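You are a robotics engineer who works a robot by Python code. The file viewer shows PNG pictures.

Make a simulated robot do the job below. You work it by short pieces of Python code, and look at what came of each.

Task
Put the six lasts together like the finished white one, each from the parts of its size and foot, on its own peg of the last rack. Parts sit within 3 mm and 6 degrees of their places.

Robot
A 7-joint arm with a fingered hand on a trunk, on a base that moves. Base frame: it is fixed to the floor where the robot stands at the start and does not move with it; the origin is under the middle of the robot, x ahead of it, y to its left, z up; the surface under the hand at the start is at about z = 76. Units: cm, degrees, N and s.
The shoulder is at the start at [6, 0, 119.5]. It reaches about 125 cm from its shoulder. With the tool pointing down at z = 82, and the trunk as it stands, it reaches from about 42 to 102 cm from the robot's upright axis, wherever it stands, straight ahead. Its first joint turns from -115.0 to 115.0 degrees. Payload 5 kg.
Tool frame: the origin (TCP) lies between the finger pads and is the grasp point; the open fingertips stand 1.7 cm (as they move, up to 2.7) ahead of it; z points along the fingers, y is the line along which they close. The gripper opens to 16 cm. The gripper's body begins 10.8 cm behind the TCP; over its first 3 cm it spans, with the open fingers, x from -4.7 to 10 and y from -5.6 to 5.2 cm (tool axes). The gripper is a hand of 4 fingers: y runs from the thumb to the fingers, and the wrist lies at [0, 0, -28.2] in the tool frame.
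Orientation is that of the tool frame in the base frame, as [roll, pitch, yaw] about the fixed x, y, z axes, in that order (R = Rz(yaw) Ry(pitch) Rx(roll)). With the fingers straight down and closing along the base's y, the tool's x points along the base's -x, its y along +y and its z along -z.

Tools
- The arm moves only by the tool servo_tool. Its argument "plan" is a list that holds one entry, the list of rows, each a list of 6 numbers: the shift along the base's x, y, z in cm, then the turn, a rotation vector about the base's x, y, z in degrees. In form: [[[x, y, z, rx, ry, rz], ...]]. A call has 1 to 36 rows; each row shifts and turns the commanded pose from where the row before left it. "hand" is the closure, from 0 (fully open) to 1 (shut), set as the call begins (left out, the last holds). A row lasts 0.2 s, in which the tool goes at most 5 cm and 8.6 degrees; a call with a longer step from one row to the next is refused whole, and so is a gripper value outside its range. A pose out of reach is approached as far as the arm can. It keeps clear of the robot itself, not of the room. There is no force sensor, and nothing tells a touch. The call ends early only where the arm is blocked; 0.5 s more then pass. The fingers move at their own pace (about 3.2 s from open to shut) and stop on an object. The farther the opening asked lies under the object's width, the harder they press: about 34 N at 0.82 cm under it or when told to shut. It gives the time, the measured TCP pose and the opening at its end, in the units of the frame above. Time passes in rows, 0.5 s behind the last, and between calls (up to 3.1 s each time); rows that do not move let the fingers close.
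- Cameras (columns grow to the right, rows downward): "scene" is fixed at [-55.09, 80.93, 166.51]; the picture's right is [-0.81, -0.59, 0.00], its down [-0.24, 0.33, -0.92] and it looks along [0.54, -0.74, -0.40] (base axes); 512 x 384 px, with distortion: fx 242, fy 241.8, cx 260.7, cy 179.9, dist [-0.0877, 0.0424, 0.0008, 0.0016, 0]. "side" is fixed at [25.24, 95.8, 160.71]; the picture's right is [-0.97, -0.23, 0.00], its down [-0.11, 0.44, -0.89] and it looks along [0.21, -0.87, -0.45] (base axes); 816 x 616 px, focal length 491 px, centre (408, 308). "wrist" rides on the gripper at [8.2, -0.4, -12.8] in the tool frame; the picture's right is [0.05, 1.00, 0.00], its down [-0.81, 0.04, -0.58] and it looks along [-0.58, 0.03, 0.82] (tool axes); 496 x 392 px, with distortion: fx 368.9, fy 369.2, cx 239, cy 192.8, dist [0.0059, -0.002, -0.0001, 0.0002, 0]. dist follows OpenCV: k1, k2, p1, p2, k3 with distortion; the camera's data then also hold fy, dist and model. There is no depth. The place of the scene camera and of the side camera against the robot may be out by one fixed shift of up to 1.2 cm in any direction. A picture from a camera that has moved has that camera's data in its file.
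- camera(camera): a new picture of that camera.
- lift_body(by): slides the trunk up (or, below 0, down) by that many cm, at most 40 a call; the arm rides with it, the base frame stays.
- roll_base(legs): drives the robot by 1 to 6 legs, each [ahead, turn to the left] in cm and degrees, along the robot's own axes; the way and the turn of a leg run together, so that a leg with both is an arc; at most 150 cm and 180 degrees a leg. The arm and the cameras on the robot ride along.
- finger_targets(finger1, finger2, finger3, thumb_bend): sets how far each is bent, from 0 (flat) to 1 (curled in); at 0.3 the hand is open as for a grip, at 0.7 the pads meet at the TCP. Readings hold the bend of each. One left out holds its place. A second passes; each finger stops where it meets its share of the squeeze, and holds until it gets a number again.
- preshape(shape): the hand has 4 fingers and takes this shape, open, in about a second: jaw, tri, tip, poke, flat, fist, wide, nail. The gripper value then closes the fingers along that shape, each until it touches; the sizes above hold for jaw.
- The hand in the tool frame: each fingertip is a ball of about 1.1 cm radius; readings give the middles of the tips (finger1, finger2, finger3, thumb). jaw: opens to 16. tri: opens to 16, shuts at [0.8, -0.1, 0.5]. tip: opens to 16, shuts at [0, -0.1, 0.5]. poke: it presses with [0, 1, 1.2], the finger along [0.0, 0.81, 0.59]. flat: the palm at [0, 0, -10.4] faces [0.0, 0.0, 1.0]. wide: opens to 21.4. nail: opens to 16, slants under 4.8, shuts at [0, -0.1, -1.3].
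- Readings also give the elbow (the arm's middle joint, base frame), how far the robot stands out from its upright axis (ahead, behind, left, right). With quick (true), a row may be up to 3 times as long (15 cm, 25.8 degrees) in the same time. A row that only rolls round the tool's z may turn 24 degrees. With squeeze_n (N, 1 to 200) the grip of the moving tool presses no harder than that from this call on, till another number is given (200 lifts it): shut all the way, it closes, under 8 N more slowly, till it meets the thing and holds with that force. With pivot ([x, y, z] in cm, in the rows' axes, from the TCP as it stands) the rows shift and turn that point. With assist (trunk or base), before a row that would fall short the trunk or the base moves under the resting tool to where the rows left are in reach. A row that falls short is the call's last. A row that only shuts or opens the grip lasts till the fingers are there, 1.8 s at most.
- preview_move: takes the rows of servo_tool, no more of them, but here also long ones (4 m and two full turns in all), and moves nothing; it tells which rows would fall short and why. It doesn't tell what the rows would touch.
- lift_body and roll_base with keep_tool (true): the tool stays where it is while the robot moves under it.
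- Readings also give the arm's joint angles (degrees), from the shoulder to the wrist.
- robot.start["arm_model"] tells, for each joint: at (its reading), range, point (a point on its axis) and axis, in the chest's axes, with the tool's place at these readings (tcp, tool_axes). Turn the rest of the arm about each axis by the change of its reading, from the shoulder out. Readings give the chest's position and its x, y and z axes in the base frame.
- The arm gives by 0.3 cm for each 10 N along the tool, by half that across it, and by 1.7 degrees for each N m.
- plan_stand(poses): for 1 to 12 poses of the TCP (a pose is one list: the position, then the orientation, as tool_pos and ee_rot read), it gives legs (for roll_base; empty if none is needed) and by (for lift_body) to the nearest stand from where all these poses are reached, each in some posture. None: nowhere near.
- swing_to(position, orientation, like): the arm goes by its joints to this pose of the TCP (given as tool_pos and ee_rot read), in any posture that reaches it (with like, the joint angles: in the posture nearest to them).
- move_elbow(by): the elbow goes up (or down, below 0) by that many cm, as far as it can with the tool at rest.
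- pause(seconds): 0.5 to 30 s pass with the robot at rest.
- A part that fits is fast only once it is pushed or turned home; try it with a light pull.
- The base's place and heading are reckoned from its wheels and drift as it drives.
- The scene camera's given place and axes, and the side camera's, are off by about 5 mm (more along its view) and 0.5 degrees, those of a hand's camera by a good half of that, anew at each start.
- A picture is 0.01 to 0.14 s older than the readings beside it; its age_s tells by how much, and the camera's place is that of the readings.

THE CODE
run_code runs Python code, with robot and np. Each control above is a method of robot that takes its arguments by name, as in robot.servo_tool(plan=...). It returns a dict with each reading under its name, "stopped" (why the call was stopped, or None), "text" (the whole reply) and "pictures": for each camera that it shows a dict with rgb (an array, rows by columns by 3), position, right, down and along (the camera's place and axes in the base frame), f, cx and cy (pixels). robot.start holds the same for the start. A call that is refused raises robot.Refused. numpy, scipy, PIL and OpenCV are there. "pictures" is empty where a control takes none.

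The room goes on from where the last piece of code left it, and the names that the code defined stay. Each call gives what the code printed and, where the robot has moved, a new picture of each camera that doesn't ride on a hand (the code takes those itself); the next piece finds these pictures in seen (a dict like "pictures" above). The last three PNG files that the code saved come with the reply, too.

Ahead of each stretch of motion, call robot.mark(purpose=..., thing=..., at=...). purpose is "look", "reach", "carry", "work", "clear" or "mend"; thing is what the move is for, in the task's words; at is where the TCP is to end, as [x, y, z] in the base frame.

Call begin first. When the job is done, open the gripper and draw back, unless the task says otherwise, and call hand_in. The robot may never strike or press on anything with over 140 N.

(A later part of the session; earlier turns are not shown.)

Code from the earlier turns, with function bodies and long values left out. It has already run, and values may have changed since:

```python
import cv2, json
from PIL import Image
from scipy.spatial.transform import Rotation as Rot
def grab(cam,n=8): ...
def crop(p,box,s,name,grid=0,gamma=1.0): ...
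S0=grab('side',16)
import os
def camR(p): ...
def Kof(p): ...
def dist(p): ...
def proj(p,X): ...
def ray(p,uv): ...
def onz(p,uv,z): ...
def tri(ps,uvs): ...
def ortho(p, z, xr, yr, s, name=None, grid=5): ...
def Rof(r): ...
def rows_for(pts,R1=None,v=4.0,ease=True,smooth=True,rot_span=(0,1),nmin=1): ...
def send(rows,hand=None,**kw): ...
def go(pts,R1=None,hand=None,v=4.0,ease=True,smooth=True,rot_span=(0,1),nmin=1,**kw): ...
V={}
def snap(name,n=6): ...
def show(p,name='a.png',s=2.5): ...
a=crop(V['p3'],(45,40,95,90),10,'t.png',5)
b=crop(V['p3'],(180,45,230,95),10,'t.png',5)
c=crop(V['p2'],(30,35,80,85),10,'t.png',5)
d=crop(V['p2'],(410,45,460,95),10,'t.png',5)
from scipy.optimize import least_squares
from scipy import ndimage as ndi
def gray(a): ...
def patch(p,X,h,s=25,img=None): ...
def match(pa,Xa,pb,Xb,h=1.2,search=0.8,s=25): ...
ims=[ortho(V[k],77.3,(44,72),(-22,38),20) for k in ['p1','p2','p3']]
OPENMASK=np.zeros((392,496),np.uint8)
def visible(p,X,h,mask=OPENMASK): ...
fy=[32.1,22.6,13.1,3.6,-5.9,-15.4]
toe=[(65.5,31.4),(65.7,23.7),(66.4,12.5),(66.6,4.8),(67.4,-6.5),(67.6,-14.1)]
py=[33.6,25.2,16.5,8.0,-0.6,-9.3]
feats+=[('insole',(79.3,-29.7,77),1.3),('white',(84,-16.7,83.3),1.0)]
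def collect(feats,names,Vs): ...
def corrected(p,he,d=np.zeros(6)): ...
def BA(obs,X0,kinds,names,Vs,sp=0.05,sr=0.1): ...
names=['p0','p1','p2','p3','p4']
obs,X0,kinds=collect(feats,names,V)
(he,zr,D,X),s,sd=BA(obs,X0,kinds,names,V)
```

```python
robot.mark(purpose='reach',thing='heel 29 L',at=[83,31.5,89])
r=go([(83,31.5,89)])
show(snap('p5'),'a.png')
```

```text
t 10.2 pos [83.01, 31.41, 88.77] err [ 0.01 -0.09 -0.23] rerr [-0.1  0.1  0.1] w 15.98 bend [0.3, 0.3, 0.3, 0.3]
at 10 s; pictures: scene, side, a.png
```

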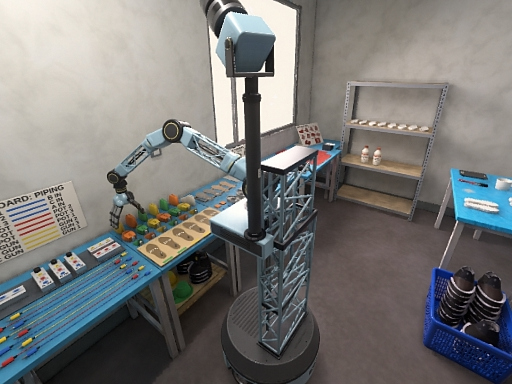

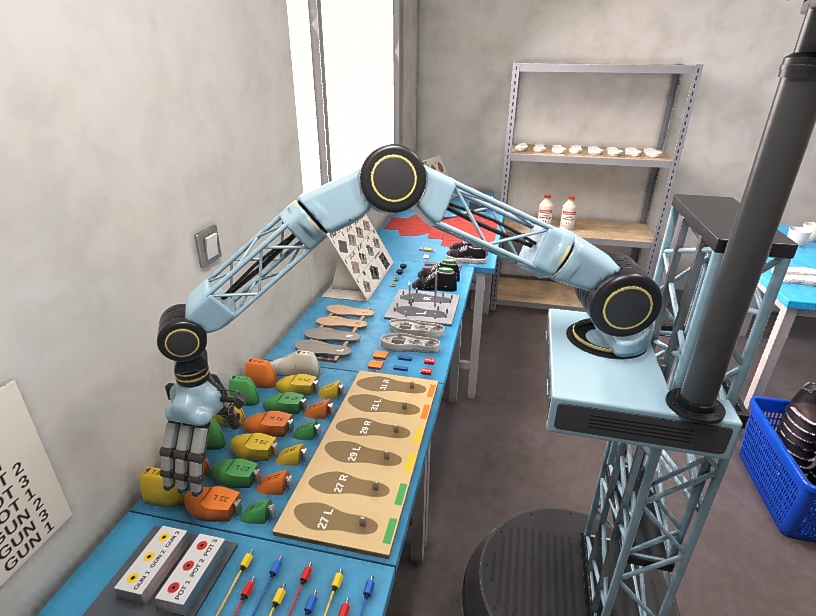

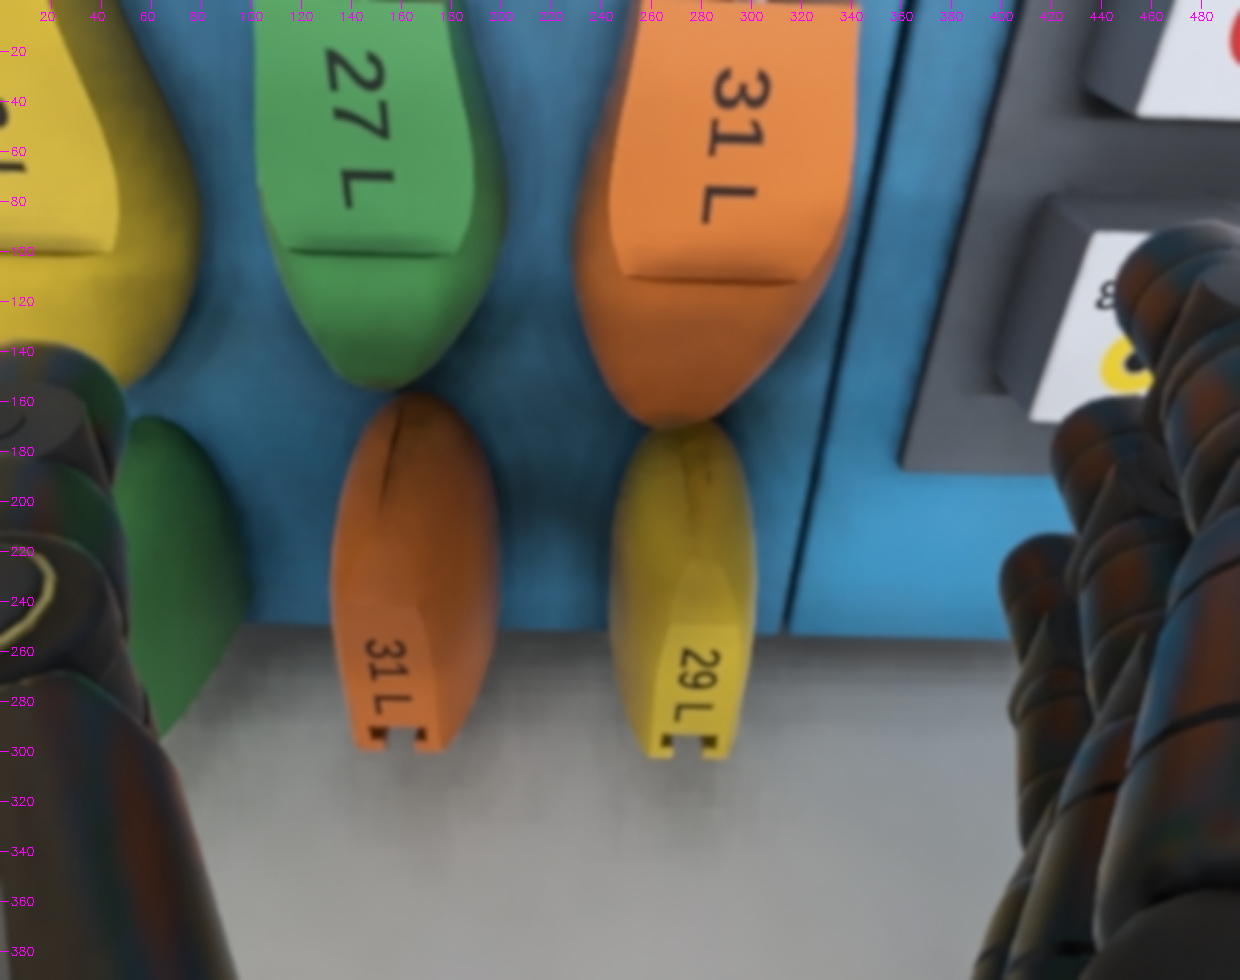

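```python
feats2=[f for f in feats if f[0].startswith(('rack','peg','insole','white'))]
feats2=[(k,(X[0]+0.1,X[1],X[2]+(0.14 if k=='rack' else 0.35)),h) for k,X,h in feats2]
for i,y in enumerate(py):
    feats2+=[('fore%d'%i,(80.6+0.1*i,y,79.6),1.0),('fore%d'%i,(82.6+0.1*i,y,79.6),1.0),('htop%d'%i,(94.9+0.1*i,y,[83.3,83.7,82.9,83.3,82.9,83.7][i]),0.9)]
feats2+=[('sock',(88,43.3,79),1.0),('sock',(79.6,43.3,79),1.0)]
# side camera: first fit on the rack
Vs={k:corrected(V[k],he,D[i]) for i,k in enumerate(names)}
Vs['p5']=corrected(V['p5'],he)
PX=[];PU=[]
for k,X,h in feats2:
    if k!='rack': continue
    X=np.array(X,float); vs=[q for q in Vs if visible(Vs[q],X,h)]
    if not vs: continue
    m=match(Vs[vs[-1]],X,S0,X,h,1.6)
    if m and m[1]>0.8: PX.append(X);PU.append(proj(S0,m[0]))
PX=np.array(PX);PU=np.array(PU); print(len(PX))
s=least_squares(lambda d:np.r_[((proj(corrected(S0,np.zeros(3),d),PX)-PU)/0.3).ravel(),d[:3]/1.0,d[3:]/0.5],np.zeros(6),loss='soft_l1')
print(s.x,np.abs(s.fun[:-6]).max()*0.3); dS=s.x; S1=corrected(S0,np.zeros(3),dS)
Vs['side']=S1
def visible(p,X,h,mask=None):
    g=np.linspace(-h,h,7); P=np.array([[X[0]+a,X[1]+b,X[2]] for a in g for b in g]); uv=proj(p,P)
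    H,W=p['rgb'].shape[:2]
    if uv[:,0].min()<2 or uv[:,1].min()<2 or uv[:,0].max()>W-3 or uv[:,1].max()>H-3: return False
    if W!=496: return True
    mask=p.get('mask',OPENMASK)
    return not mask[uv[:,1].astype(int),uv[:,0].astype(int)].any()
names=['p0','p1','p2','p3','p4','p5','side']
obs,X0,kinds=collect(feats2,names,Vs)
obs=[o for o in obs if not(o[1]=='side' and kinds[o[0]].startswith('peg'))]
def BA(obs,X0,kinds,names,Vraw,sp=0.04,sr=0.07,nhe=3):
    nv=len(names);nx=len(X0); israck=np.array([k=='rack' for k in kinds]); isf=np.array([k.startswith('fore') for k in kinds])
    def un(x): return x[:nhe],x[nhe:nhe+2],x[nhe+2:nhe+2+6*nv].reshape(nv,6),x[nhe+2+6*nv:].reshape(nx,3)
    byv={k:([o[0] for o in obs if o[1]==k],np.array([o[2] for o in obs if o[1]==k])) for k in names}
    SP=np.array([[1.0]*3+[0.5]*3 if k=='side' else [sp]*3+[sr]*3 for k in names])
    def f(x):
        he,zr,D,X=un(x); r=[]
        for i,k in enumerate(names):
            idx,uv=byv[k]
            if len(idx): r.append(((proj(corrected(Vraw[k],he*(k!='side'),D[i]),X[idx])-uv)/0.2).ravel())
        r+= [(D/SP).ravel(),he/0.4,(X[israck,2]-zr[0])/0.005,(X[isf,2]-zr[1])/0.02,((X-X0)/3).ravel()]
        return np.concatenate(r)
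    D0=np.zeros((nv,6)); 
    if 'side' in names: D0[names.index('side')]=dS
    s=least_squares(f,np.r_[np.zeros(nhe),77.4,79.6,D0.ravel(),X0.ravel()],loss='soft_l1',f_scale=1.5)
    cov=np.linalg.inv(s.jac.T@s.jac)
    return un(s.x),s,np.sqrt(np.diag(cov))
Vraw=dict(V); Vraw['side']=S0
(he,zr,D,X),s,sd=BA(obs,X0,kinds,names,Vraw)
print(len(obs),'he',he,sd[:3],'zr',zr,sd[3:5]); print(D); print('rms px',np.sqrt(np.mean(s.fun[:2*len(obs)]**2))*0.2)
Vs={k:corrected(Vraw[k],he*(k!='side'),D[i]) for i,k in enumerate(names)}
for k,x,i in zip(kinds,X,range(99)): print(k,x,[(o[1],round(float(np.linalg.norm(proj(Vs[o[1]],x)-o[2])),2)) for o in obs if o[0]==i])
```

```text
22
[ 0.65  0.64  0.2  -0.02  0.19  0.11] 10.477445341323119
121 he [ 0.25  0.11 -0.08] [0.1  0.07 0.06] zr [77.38 79.46] [0.04 0.06]
[[ 0.02  0.03  0.    0.04 -0.03  0.01]
 [-0.03 -0.04  0.   -0.08  0.03 -0.01]
 [-0.   -0.    0.02  0.03 -0.04 -0.06]
 [-0.01  0.03 -0.    0.04  0.04  0.03]
 [ 0.03 -0.04 -0.04 -0.05 -0.03  0.01]
 [-0.02  0.01  0.01  0.01  0.02  0.  ]
 [ 0.91  0.76  0.4   0.01  0.33  0.01]]
rms px 0.08427569963373908
rack [58.47 33.47 77.38] [('p3', 0.02), ('side', 0.06)]
rack [58.46 30.47 77.38] [('p3', 0.02), ('side', 0.04)]
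rack [65.05 31.35 77.38] [('p3', 0.04), ('side', 0.1)]
rack [48.07 32.04 77.38] [('p3', 0.01), ('side', 0.04)]
rack [58.66 23.97 77.38] [('p3', 0.02), ('side', 0.05)]
rack [58.66 20.97 77.38] [('p3', 0.03), ('p2', 0.03), ('side', 0.02)]
rack [65.25 23.66 77.38] [('p3', 0.02), ('side', 0.06)]
rack [48.07 22.56 77.38] [('p2', 0.04), ('side', 0.13)]
peg1 [50.87 22.57 79.48] [('p3', 0.19), ('p2', 0.23)]
rack [58.86 14.46 77.38] [('p3', 0.02), ('p2', 0.02), ('side', 0.04)]
rack [58.86 11.45 77.38] [('p3', 0.02), ('p2', 0.02), ('side', 0.02)]
rack [65.95 12.45 77.38] [('p3', 0.04), ('p2', 0.05), ('side', 0.03)]
peg2 [51.02 13.08 79.54] [('p3', 0.07), ('p2', 0.07)]
rack [59.03  4.95 77.38] [('p2', 0.04), ('p1', 0.05), ('side', 0.02)]
rack [59.02  1.95 77.38] [('p2', 0.05), ('p1', 0.05), ('side', 0.04)]
rack [66.13  4.73 77.38] [('p2', 0.09), ('p1', 0.06), ('side', 0.07)]
peg3 [51.2   3.58 79.57] [('p2', 0.19), ('p1', 0.23)]
rack [59.21 -4.55 77.38] [('p2', 0.02), ('p1', 0.03), ('side', 0.08)]
rack [59.21 -7.55 77.38] [('p1', 0.01), ('side', 0.04)]
rack [66.91 -6.57 77.38] [('p2', 0.05), ('p1', 0.08), ('side', 0.09)]
peg4 [51.35 -5.92 79.55] [('p2', 0.1), ('p1', 0.12)]
rack [ 59.4  -14.05  77.38] [('p1', 0.04), ('side', 0.14)]
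rack [ 59.39 -17.06  77.38] [('p1', 0.03), ('side', 0.11)]
rack [ 67.09 -14.16  77.38] [('p1', 0.05), ('p0', 0.04), ('side', 0.03)]
rack [ 68.59 -20.05  77.38] [('p0', 0.18), ('p1', 0.22), ('side', 0.11)]
rack [67.64 37.6  77.38] [('p4', 0.23), ('p3', 0.87)]
insole [ 79.13 -29.78  77.5 ] [('p0', 0.08), ('side', 0.24)]
white [ 83.97 -16.8   83.58] [('p0', 0.03), ('p1', 0.03)]
fore0 [80.54 33.61 79.46] [('p5', 0.05), ('p4', 0.03), ('p3', 0.1), ('side', 0.05)]
fore0 [82.56 33.61 79.47] [('p5', 0.05), ('p4', 0.1), ('p3', 0.21), ('side', 0.09)]
htop0 [94.47 33.52 83.57] [('p5', 0.03), ('p4', 0.03), ('side', 0.03)]
fore1 [80.64 25.15 79.45] [('p5', 0.1), ('p4', 0.07), ('p3', 0.11), ('p2', 0.08), ('side', 0.16)]
fore1 [82.64 25.16 79.46] [('p5', 0.05), ('p4', 0.07), ('p3', 0.08), ('p2', 0.16), ('side', 0.06)]
htop1 [94.95 25.16 83.61] [('p5', 0.04), ('p4', 0.05)]
fore2 [80.73 16.44 79.46] [('p4', 0.1), ('p3', 0.13), ('p2', 0.06), ('side', 0.14)]
fore2 [82.73 16.44 79.46] [('p4', 0.04), ('p3', 0.09), ('p2', 0.09), ('side', 0.05)]
fore3 [80.87  7.9  79.47] [('p2', 0.08), ('p1', 0.02), ('side', 0.09)]
fore3 [82.87  7.9  79.47] [('p2', 0.04), ('p1', 0.01), ('side', 0.08)]
htop3 [94.4   7.62 83.58] [('p1', 0.01), ('side', 0.01)]
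fore4 [80.96 -0.7  79.47] [('p2', 0.03), ('p1', 0.02), ('side', 0.03)]
fore4 [82.96 -0.71 79.46] [('p2', 0.02), ('p1', 0.03), ('side', 0.02)]
fore5 [81.06 -9.39 79.46] [('p1', 0.05), ('p0', 0.02), ('side', 0.09)]
fore5 [83.01 -9.38 79.47] [('p0', 0.05), ('p1', 0.04), ('side', 0.09)]
htop5 [95.2  -9.47 83.63] [('p0', 0.07), ('p1', 0.09), ('side', 0.24)]
at 10 s; pictures: none, as the robot has not moved
```

```python
HE=he.copy(); S1=Vs['side']
a=ortho(Vs['p5'],83.6,(91,99),(22,37),80,grid=1)
b=ortho(Vs['p4'],79.1,(75,81),(22,37),80,grid=1)
Image.fromarray(np.vstack([a,b])).save('a.png')
a=ortho(Vs['p3'],79.55,(48.5,53),(20,35),80,grid=1)
b=ortho(Vs['p3'],77.38,(46.5,57),(20,35),80,grid=1)
Image.fromarray(np.vstack([a,b])).save('b.png')
def sideview(p,y,xr,zr,s,grid=1):
    xs=np.arange(xr[1],xr[0],-1/s); zs=np.arange(zr[1],zr[0],-1/s)
    X,Z=np.meshgrid(xs,zs); P=np.stack([X,np.full_like(X,y),Z],-1)
    uv=proj(p,P).astype(np.float32)
    im=np.clip(cv2.remap(np.asarray(p['rgb'],np.float32),uv[...,0],uv[...,1],cv2.INTER_CUBIC),0,255).astype(np.uint8)
    for x in np.arange(np.ceil(xr[0]),xr[1],grid):
        u=int((xr[1]-x)*s); cv2.putText(im,'%g'%x,(u-10,12),0,0.4,(255,0,255),1)
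        for z in np.arange(np.ceil(zr[0]),zr[1],grid):
            v=int((zr[1]-z)*s); cv2.drawMarker(im,(u,v),(255,0,255),0,5,1); cv2.putText(im,'%g'%z,(0,v+4),0,0.4,(255,0,255),1)
    return im
def backview(p,x,yr,zr,s,grid=1):
    ys=np.arange(yr[1],yr[0],-1/s); zs=np.arange(zr[1],zr[0],-1/s)
    Y,Z=np.meshgrid(ys,zs); P=np.stack([np.full_like(Y,x),Y,Z],-1)
    uv=proj(p,P).astype(np.float32)
    im=np.clip(cv2.remap(np.asarray(p['rgb'],np.float32),uv[...,0],uv[...,1],cv2.INTER_CUBIC),0,255).astype(np.uint8)
    for y in np.arange(np.ceil(yr[0]),yr[1],grid):
        u=int((yr[1]-y)*s); cv2.putText(im,'%g'%y,(u-10,12),0,0.4,(255,0,255),1)
        for z in np.arange(np.ceil(zr[0]),zr[1],grid):
            v=int((zr[1]-z)*s); cv2.drawMarker(im,(u,v),(255,0,255),0,5,1); cv2.putText(im,'%g'%z,(0,v+4),0,0.4,(255,0,255),1)
    return im
Image.fromarray(np.vstack([sideview(S1,33.5,(67,100),(73,86),40),sideview(S1,-16.8,(67,100),(73,86),40)])).save('c.png')
```

```text
at 10 s; pictures: a.png, b.png, c.png
```

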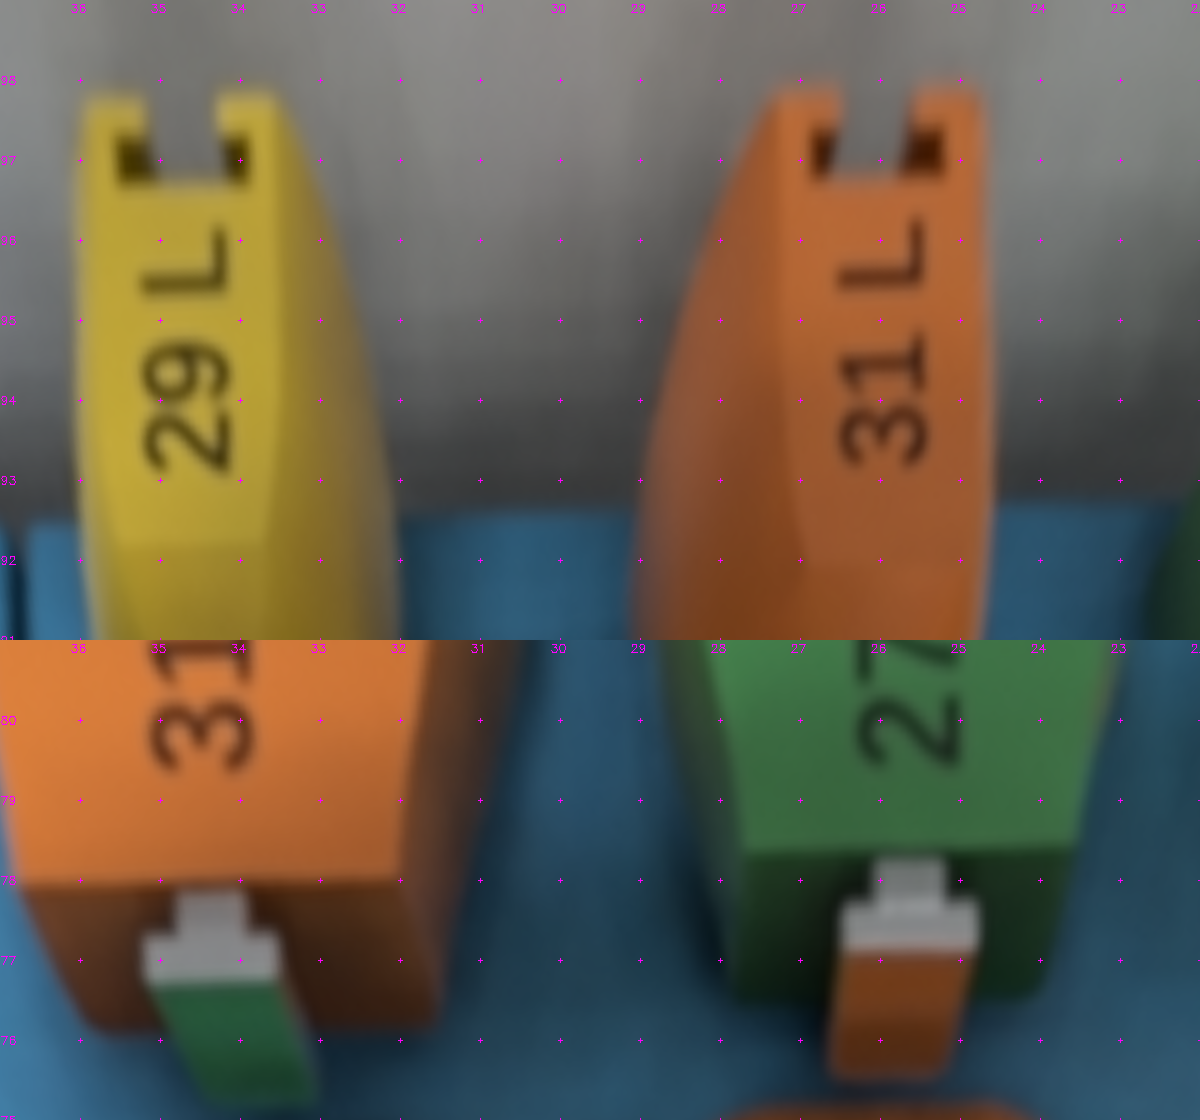

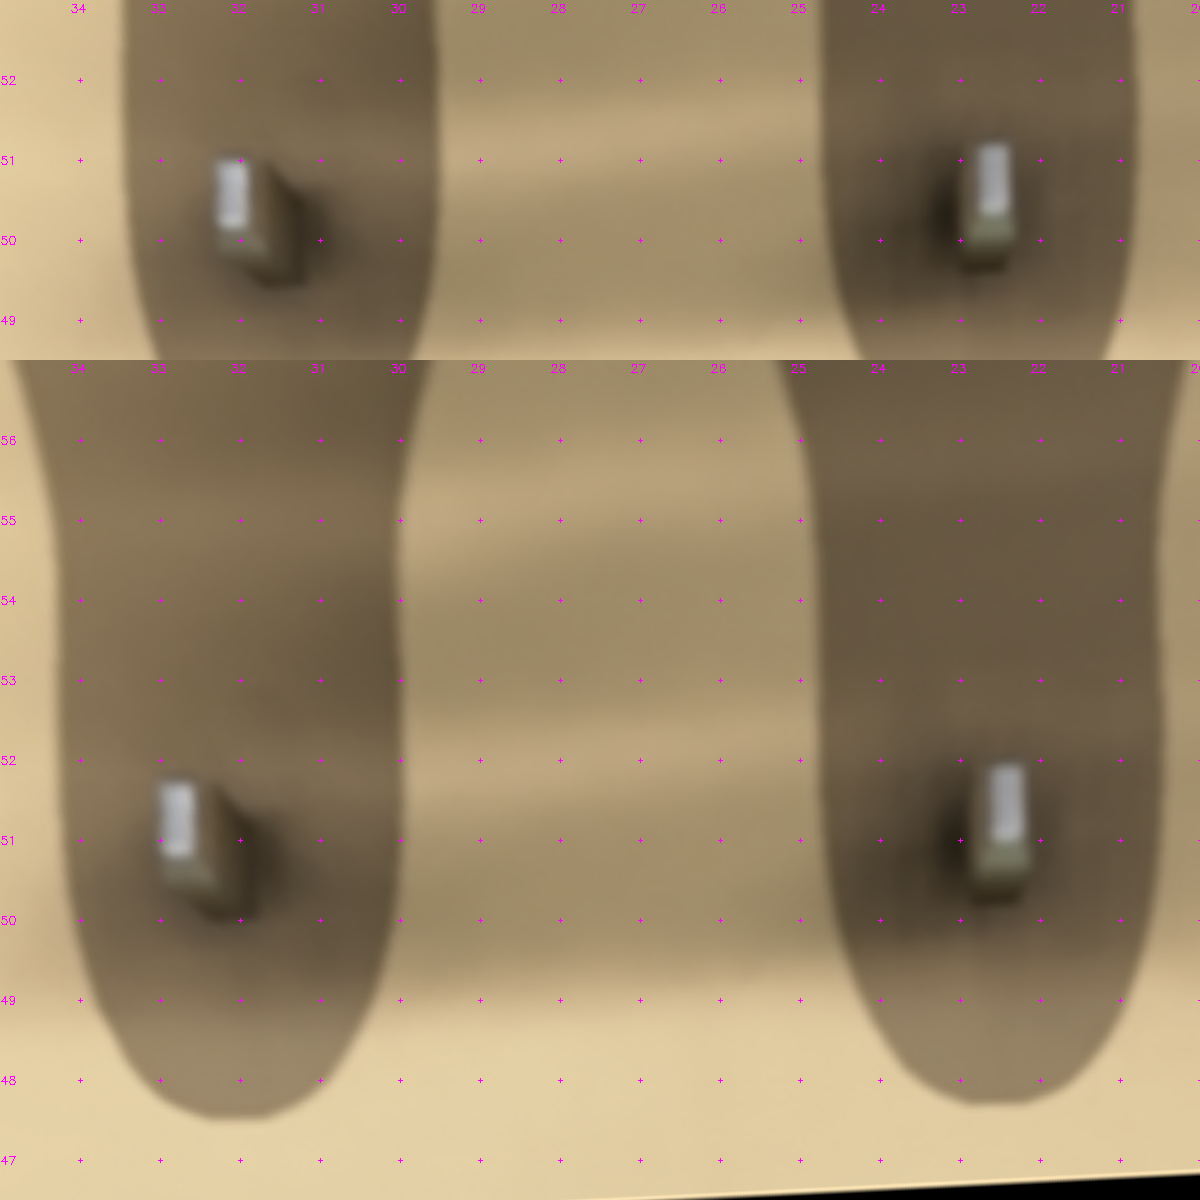

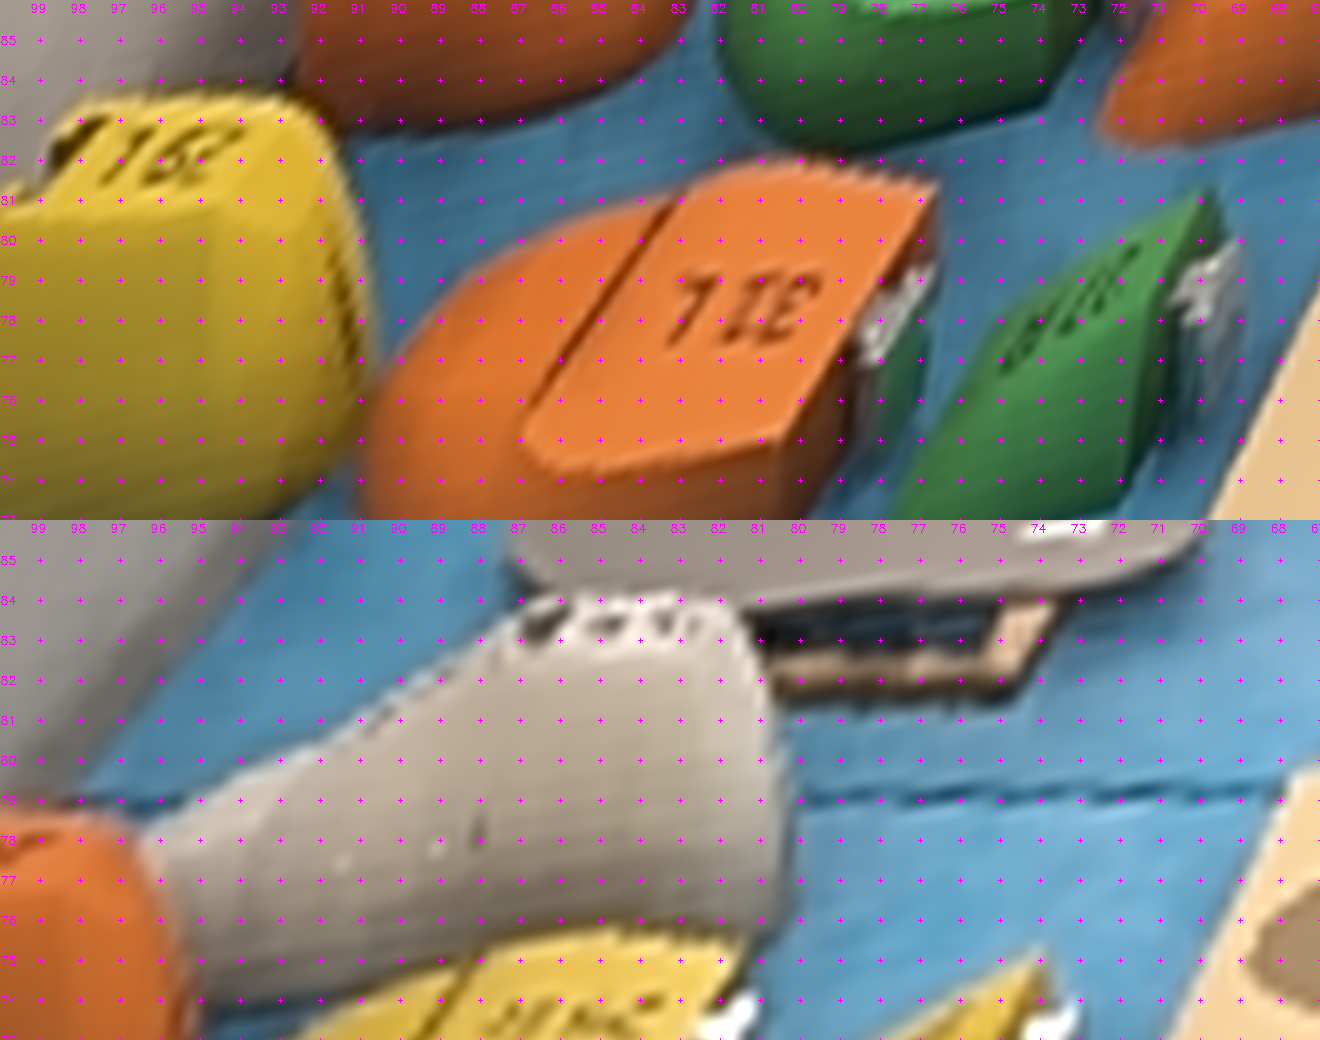

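```python
a=backview(Vs['p4'],77.15,(22,37),(75,81),80)
b=backview(Vs['p3'],77.15,(22,37),(75,81),80)
Image.fromarray(np.vstack([a,b])).save('a.png')
a=backview(Vs['p4'],69.0,(22,37),(75,82),80)
b=backview(Vs['p3'],69.0,(22,37),(75,82),80)
Image.fromarray(np.vstack([a,b])).save('b.png')
a=crop(V['p4'],(20,50,130,200),7,'c.png',10,0.7); b=crop(V['p3'],(120,240,230,390),7,'c.png',10,0.7)
Image.fromarray(np.hstack([a,b])).save('c.png')
```

```text
at 10 s; pictures: a.png, b.png, c.png
```

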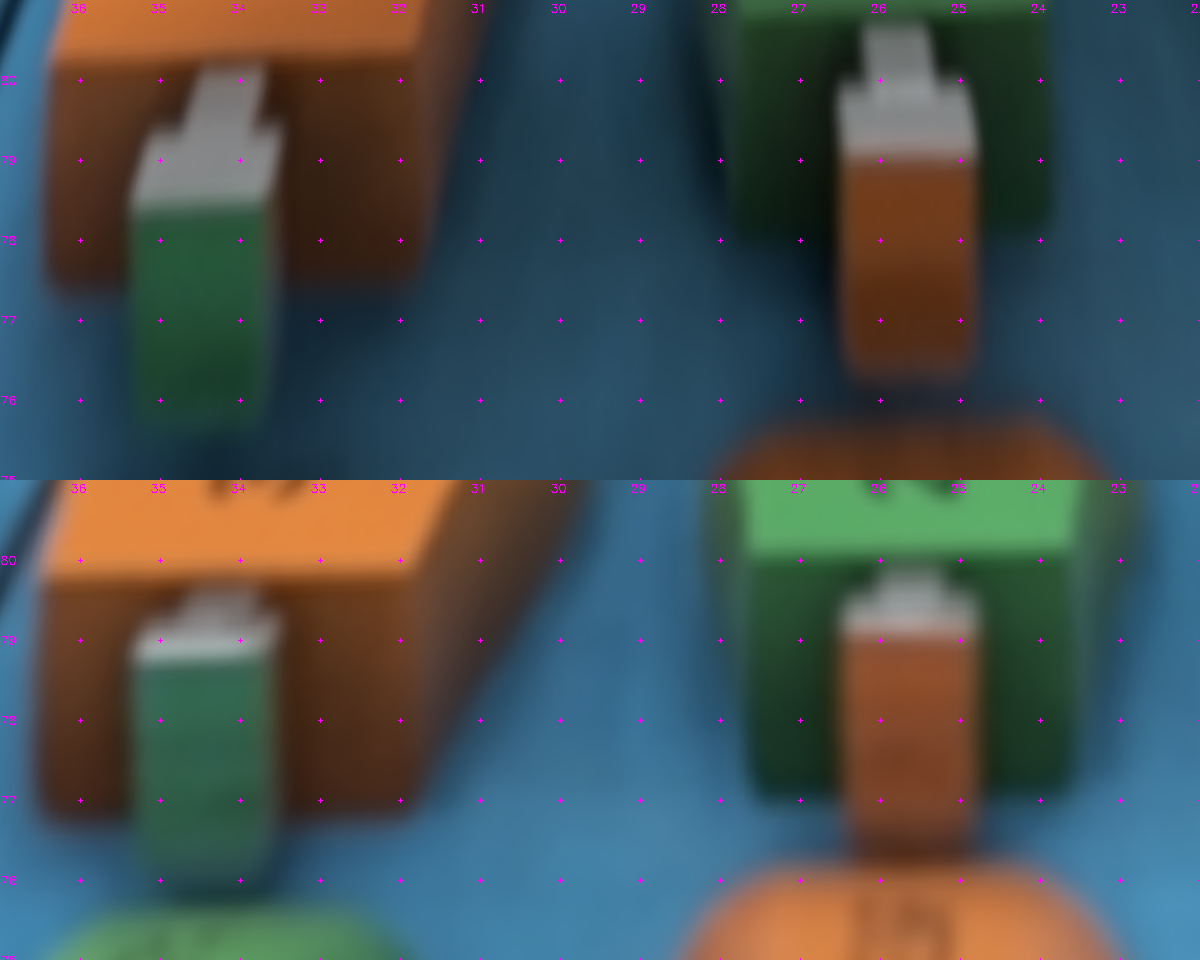

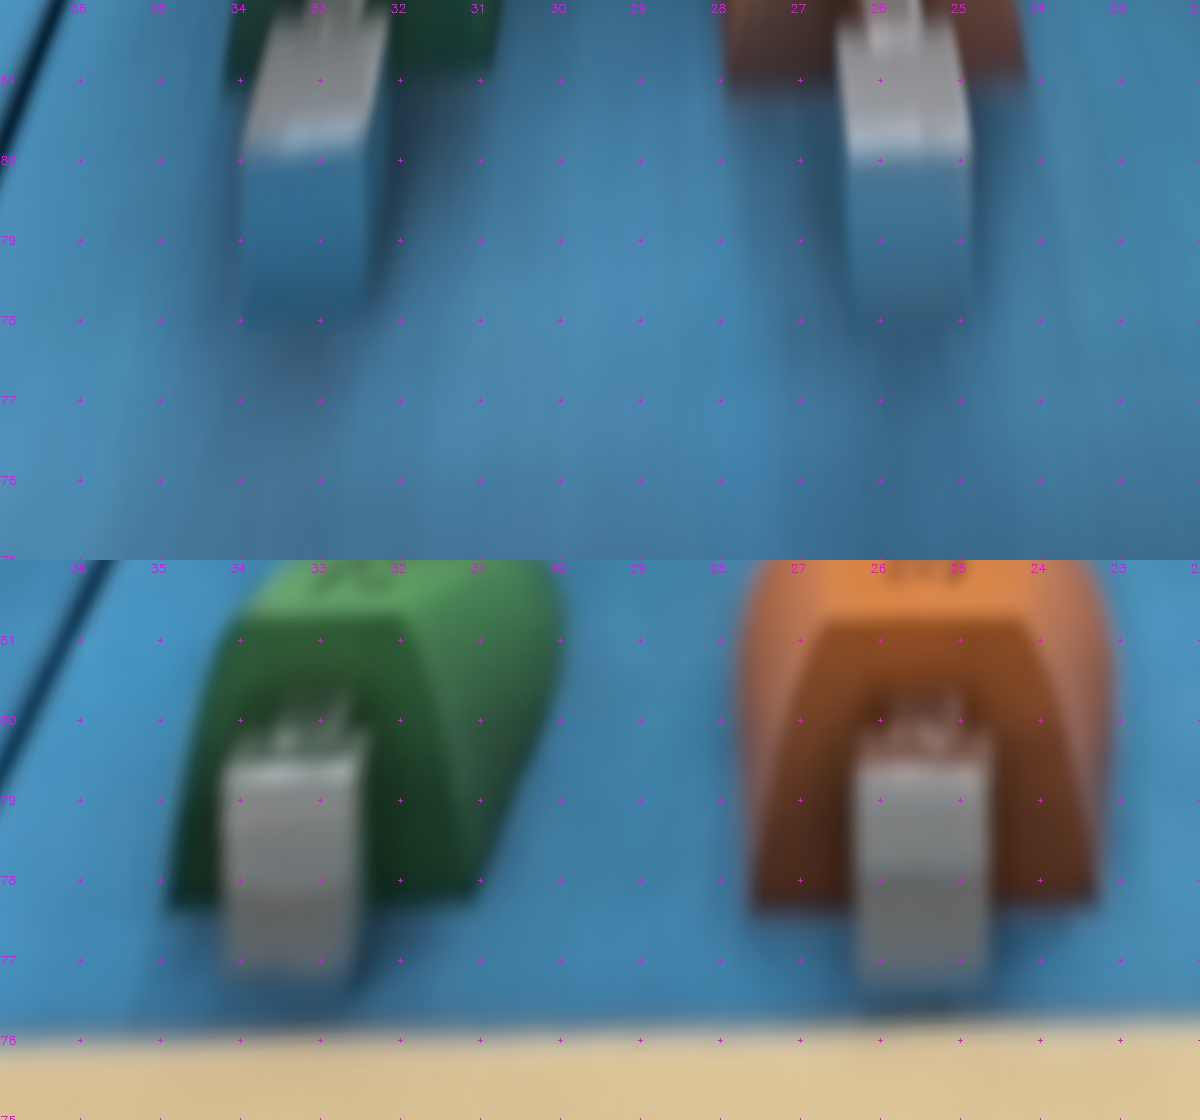

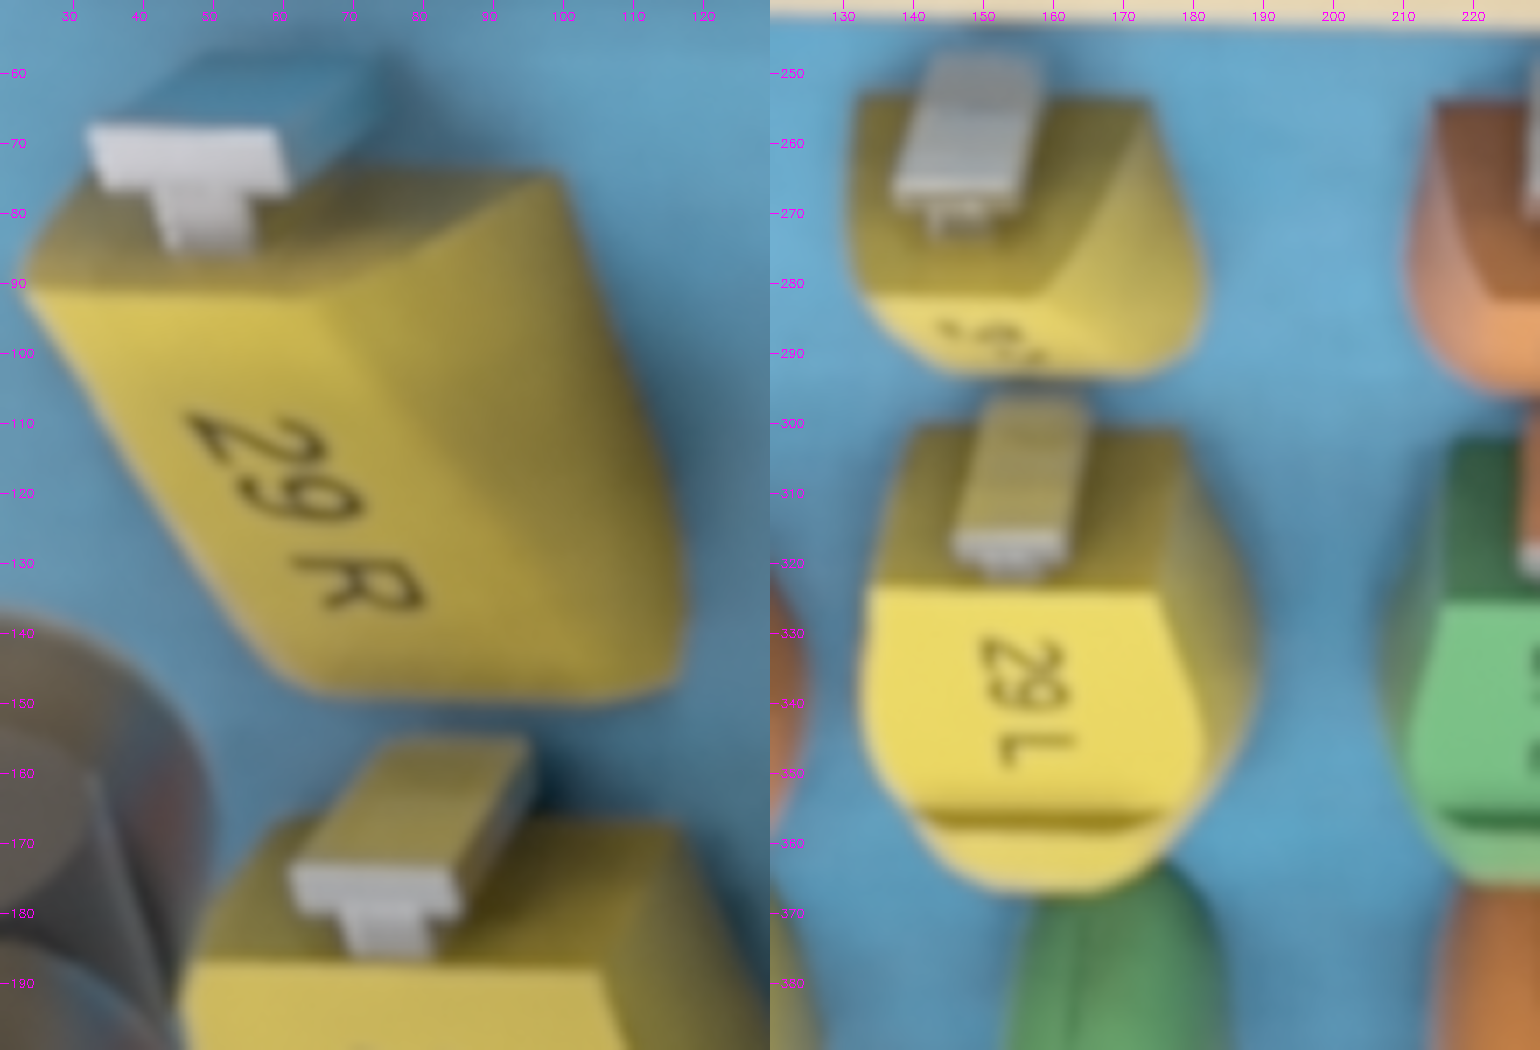

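```python
def lin(p):
    if 'lin' not in p or p.get('_linid')!=id(p['rgb']):
        p['lin']=((np.clip(p['rgb'],0,255)/255.)**2.2).astype(np.float32); p['_linid']=id(p['rgb'])
    return p['lin']
def sample(p,P):
    uv=proj(p,P).astype(np.float32); L=lin(p)
    return np.stack([ndi.map_coordinates(L[...,c],[uv[...,1],uv[...,0]],order=3,prefilter=False,mode='nearest') for c in range(3)],-1)
def edge(p,X,d,rng=0.4,w=0.15,half=0.22,ret=False):
    """offset along d (3D unit) of the strongest edge near X; averaged across +-w (horizontal normal)"""
    X=np.array(X,float); d=np.array(d,float); d/=np.linalg.norm(d)
    n=np.cross(d,[0,0,1.]); n=n/np.linalg.norm(n) if np.linalg.norm(n)>1e-6 else np.array([0,1.,0])
    t=np.arange(-rng-half,rng+half+1e-6,0.01); ws=np.linspace(-w,w,7)
    I=sample(p,X+t[:,None,None]*d+ws[None,:,None]*n).mean(1)
    g=np.gradient(I,axis=0); m=np.linalg.norm(g,axis=1); h=int(half/0.01)
    i=h+np.argmax(m[h:-h]); u=g[i]/m[i]; gp=g@u
    seg=np.clip(gp[i-h:i+h+1]-0.3*gp[i],0,None)
    lab,_=ndi.label(seg>0); seg=seg*(lab==lab[h])
    c=(seg*t[i-h:i+h+1]).sum()/seg.sum()
    return (X+c*d,m[i]) if ret else X+c*d
ZR=77.38; ZP=79.55; ZH=83.6; ZF=79.46
ex=np.array([1.,0,0]);ey=np.array([0,1.,0]);ez=np.array([0,0,1.])
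PEG={}
order=['27L','27R','29L','29R','31L','31R']
for i,y in enumerate(fy):
    for k in ['p1','p2','p3']:
        p=Vs[k]; X=np.array([50.6+0.19*i,y,ZP])
        if not visible(p,X,0.7): continue
        A,_=patch(p,X,0.8,50,img=lin(p)[...,2]); m=np.clip(A-0.5*A.max(),0,None); cy,cx=ndi.center_of_mass(m)
        Xp=X+np.array([(40-cy)/50,(40-cx)/50,0])
        out=[order[i],k,'peg',Xp]
        Xr=np.array([[47.52,47.72,47.35,47.55,47.2,47.4][i],Xp[1]-0.07,ZR])
        if visible(p,Xr,0.3): e=edge(p,Xr,ex); out+=['rear %.2f'%e[0],'d %.2f'%(Xp[0]-e[0])]
        Xt=np.array([toe[i][0],toe[i][1],ZR])
        if visible(p,Xt,0.3): out+=['toe %.2f'%edge(p,Xt,ex)[0]]
        l=edge(p,[Xp[0],Xp[1]+2.3,ZR],ey)[1]; r_=edge(p,[Xp[0],Xp[1]-2.3,ZR],ey)[1]
        out+=['w %.2f c %.2f'%(l-r_,(l+r_)/2)]
        PEG.setdefault(order[i],[]).append(Xp)
        print(*out)
PEG={k:np.mean(v,0) for k,v in PEG.items()}
P=np.array([PEG[k] for k in order]); print(np.polyfit(P[:,1],P[:,0],1), np.diff(P[:,1]))
e=np.array([edge(Vs['p3'],[67.7+(37-y)*0.02,y,ZR],ex,0.6) for y in np.arange(10,36,2.)]); print(np.degrees(np.polyfit(e[:,1],e[:,0],1)[0]))
e=np.array([edge(Vs['p1'],[67.7+(37-y)*0.02,y,ZR],ex,0.6) for y in np.arange(-19,10,2.)]); print(np.degrees(np.polyfit(e[:,1],e[:,0],1)[0]))
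e=np.array([edge(Vs['p4'],[67.7+(37-y)*0.02,y,ZR],ex,0.6) for y in np.arange(17,36,2.)]); print(np.degrees(np.polyfit(e[:,1],e[:,0],1)[0]))
a=ortho(Vs['p5'],77.0,(84,101),(14,40),45,grid=1); Image.fromarray(a).save('a.png')
a=ortho(Vs['p4'],77.0,(68,101),(11,40),36,grid=1); Image.fromarray(a).save('b.png')
```

```text
27L p3 peg [50.58 32.08 79.55] rear 47.50 d 3.08 toe 65.72 w 4.20 c 32.10
27R p2 peg [50.74 22.53 79.55] rear 47.69 d 3.05 toe 65.86 w 4.17 c 22.57
27R p3 peg [50.71 22.57 79.55] rear 47.69 d 3.01 toe 65.87 w 4.18 c 22.60
29L p2 peg [50.95 13.05 79.55] rear 47.33 d 3.61 toe 66.61 w 4.56 c 13.08
29L p3 peg [50.95 13.06 79.55] toe 66.61 w 4.58 c 13.09
29R p1 peg [51.14  3.56 79.55] toe 66.79 w 4.55 c 3.56
29R p2 peg [51.09  3.55 79.55] toe 66.74 w 4.55 c 3.58
31L p1 peg [51.31 -5.94 79.55] toe 67.60 w 4.91 c -5.94
31L p2 peg [51.33 -5.93 79.55] toe 67.55 w 4.93 c -5.92
31R p1 peg [ 51.51 -15.46  79.55] toe 67.75 w 4.94 c -15.44
[-0.02 51.2 ] [-9.53 -9.49 -9.5  -9.49 -9.52]
-1.1292344603042606
-1.1925823005878442
-1.209469180548831
at 10 s; pictures: a.png, b.png
```

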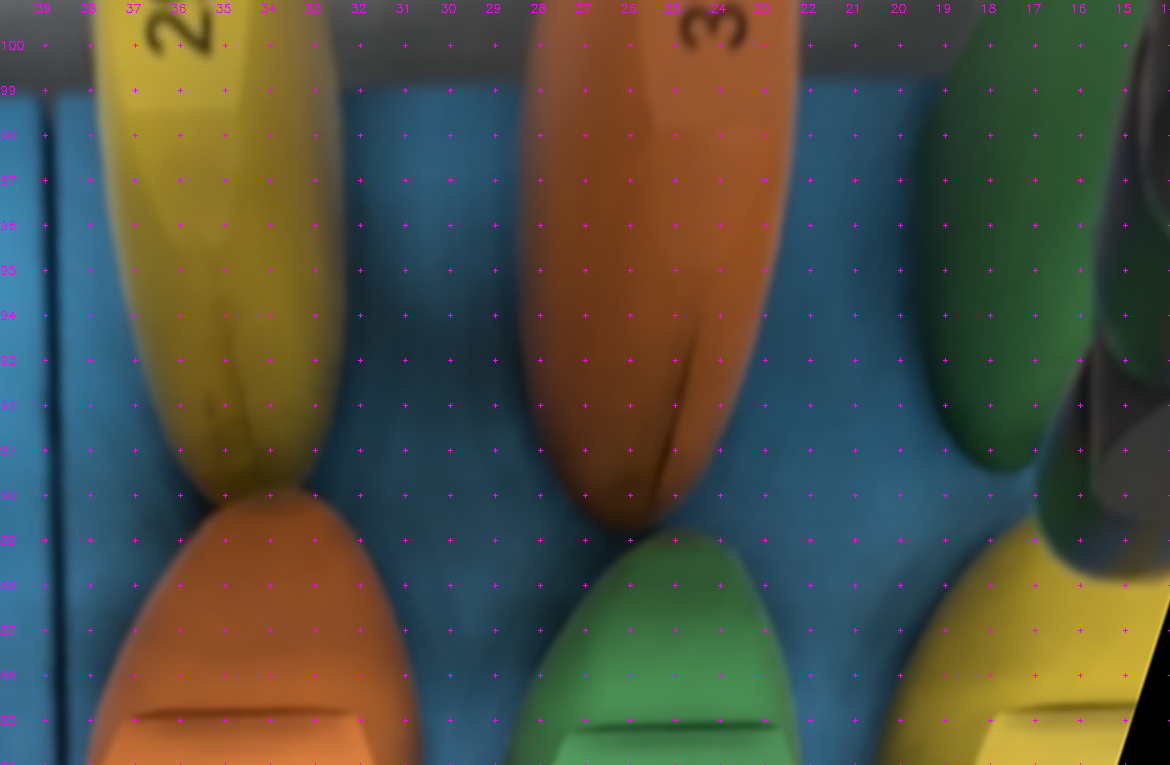

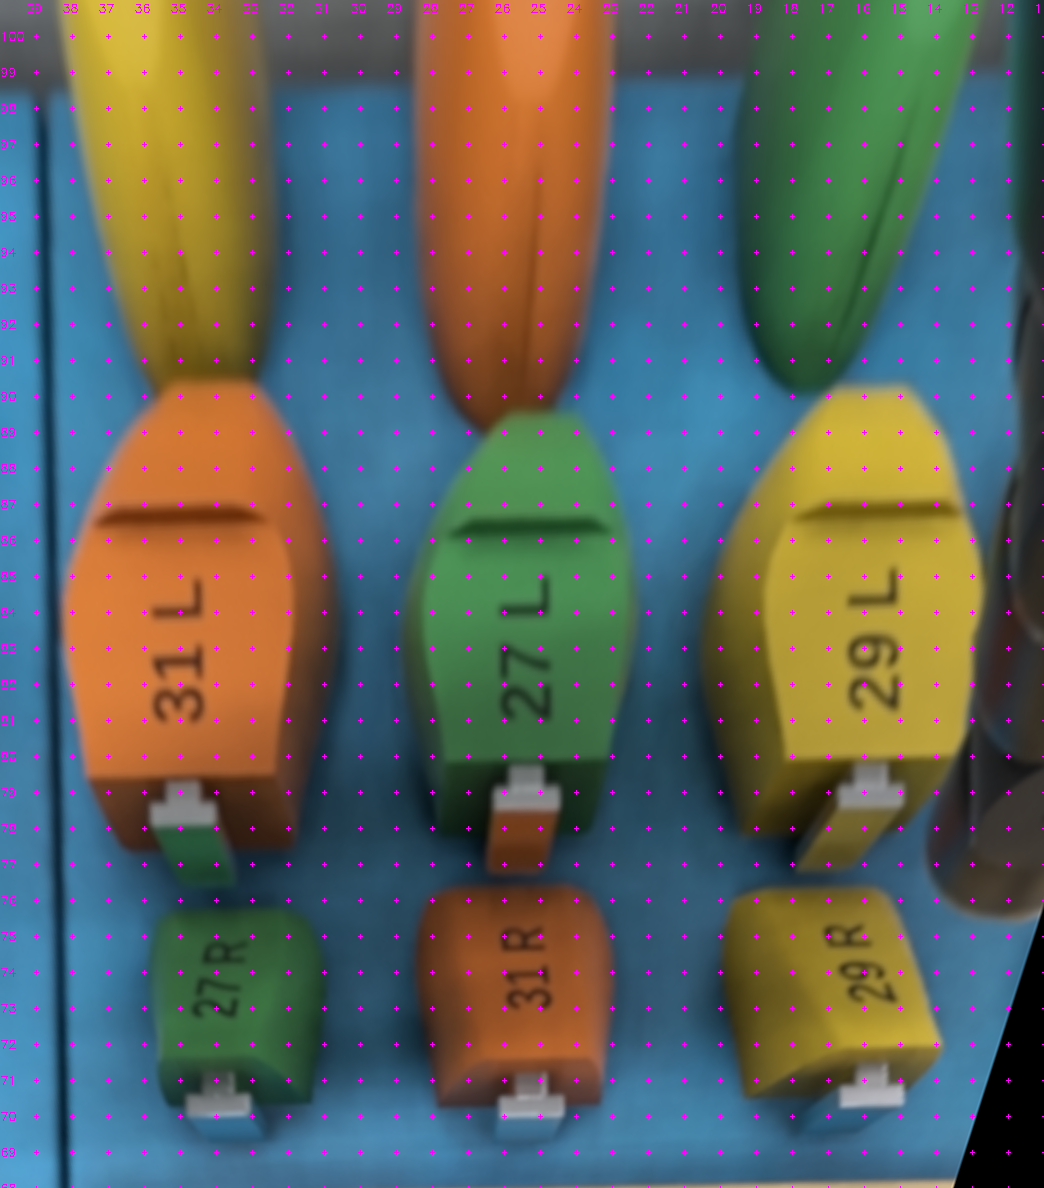

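```python
def hline(p,x,ys,z,rng=0.5):
    e=np.array([edge(p,[x,y,z],ex,rng) for y in ys]); return e
def zx(name,obsl):
    A=[];b=[]
    for k,x,ys,z in obsl:
        e=hline(Vs[k],x,ys,z).mean(0); c=Vs[k]['position']; t=(e[0]-c[0])/(c[2]-e[2])
        A.append([1,t]); b.append(e[0]+t*z)
    s=np.linalg.lstsq(np.array(A),np.array(b),rcond=None)[0]; print(name,'x,z',s,np.array(A)@s-b); return s
zx('table back',[('p4',99.95,[29,30,31],76.15),('p5',99.95,[29,30,31],76.15)])
zx('instep31R bottom',[('p4',70.5,[24.0,27.2],76.15),('p3',70.5,[24.0,27.2],76.15)])
zx('instep27R bottom',[('p4',70.6,[32.2,32.5],76.15),('p3',70.6,[32.2,32.5],76.15)])
zx('fore31L bottom',[('p4',77.9,[32.6,32.9],76.15),('p3',77.9,[32.6,32.9],76.15)])
zx('fore31L top',[('p4',77.9,[32.6,36],79.46),('p3',77.9,[32.6,36],79.46)])
zx('fore27L top',[('p4',78.3,[24.2,27.2],79.46),('p3',78.3,[24.2,27.2],79.46)])
zx('fore27L railback',[('p4',77.1,[25.3,26],79.1),('p3',77.1,[25.3,26],79.1)])
zx('heel27R rear',[('p4',91.0,[17.3],76.15),('p5',91.0,[17.3],76.15)])
zx('heel31L rear',[('p4',89.7,[26.5],76.15),('p5',89.7,[26.5],76.15)])
print('31L rear p5',hline(Vs['p5'],89.7,[25.8,26,26.2],76.15))
zx('heel31L front',[('p4',97.87,[25.1,26.9],83.6),('p5',97.87,[25.1,26.9],83.6)])
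zx('heel29L front',[('p4',97.8,[33.9,35.5],83.6),('p5',97.8,[33.9,35.5],83.6)])
print('27R front',hline(Vs['p4'],98,[16.4,18.1],83.6))
a=ortho(Vs['p4'],83.6,(91,100),(14,37),55,grid=1); b=ortho(Vs['p1'],83.6,(91,100),(-12,11),55,grid=1);c=ortho(Vs['p1'],76.15,(87,96),(-12,11),55,grid=1)
Image.fromarray(np.vstack([a,b,c])).save('a.png')
```

```text
table back x,z [100.11  75.93] [0. 0.]
instep31R bottom x,z [70.58 75.93] [-0.  0.]
instep27R bottom x,z [70.64 75.96] [-0. -0.]
fore31L bottom x,z [78.07 75.93] [ 0. -0.]
fore31L top x,z [77.79 79.41] [-0. -0.]
fore27L top x,z [78.18 79.42] [0. 0.]
fore27L railback x,z [77.15 79.07] [-0. -0.]
heel27R rear x,z [91.03 76.07] [-0. -0.]
heel31L rear x,z [90.59 75.41] [-0. -0.]
31L rear p5 [[89.22 25.8  76.15]
 [89.12 26.   76.15]
 [90.07 26.2  76.15]]
heel31L front x,z [97.94 83.57] [0. 0.]
heel29L front x,z [97.13 83.95] [0. 0.]
27R front [[98.34 16.4  83.6 ]
 [97.76 18.1  83.6 ]]
at 10 s; pictures: a.png
```

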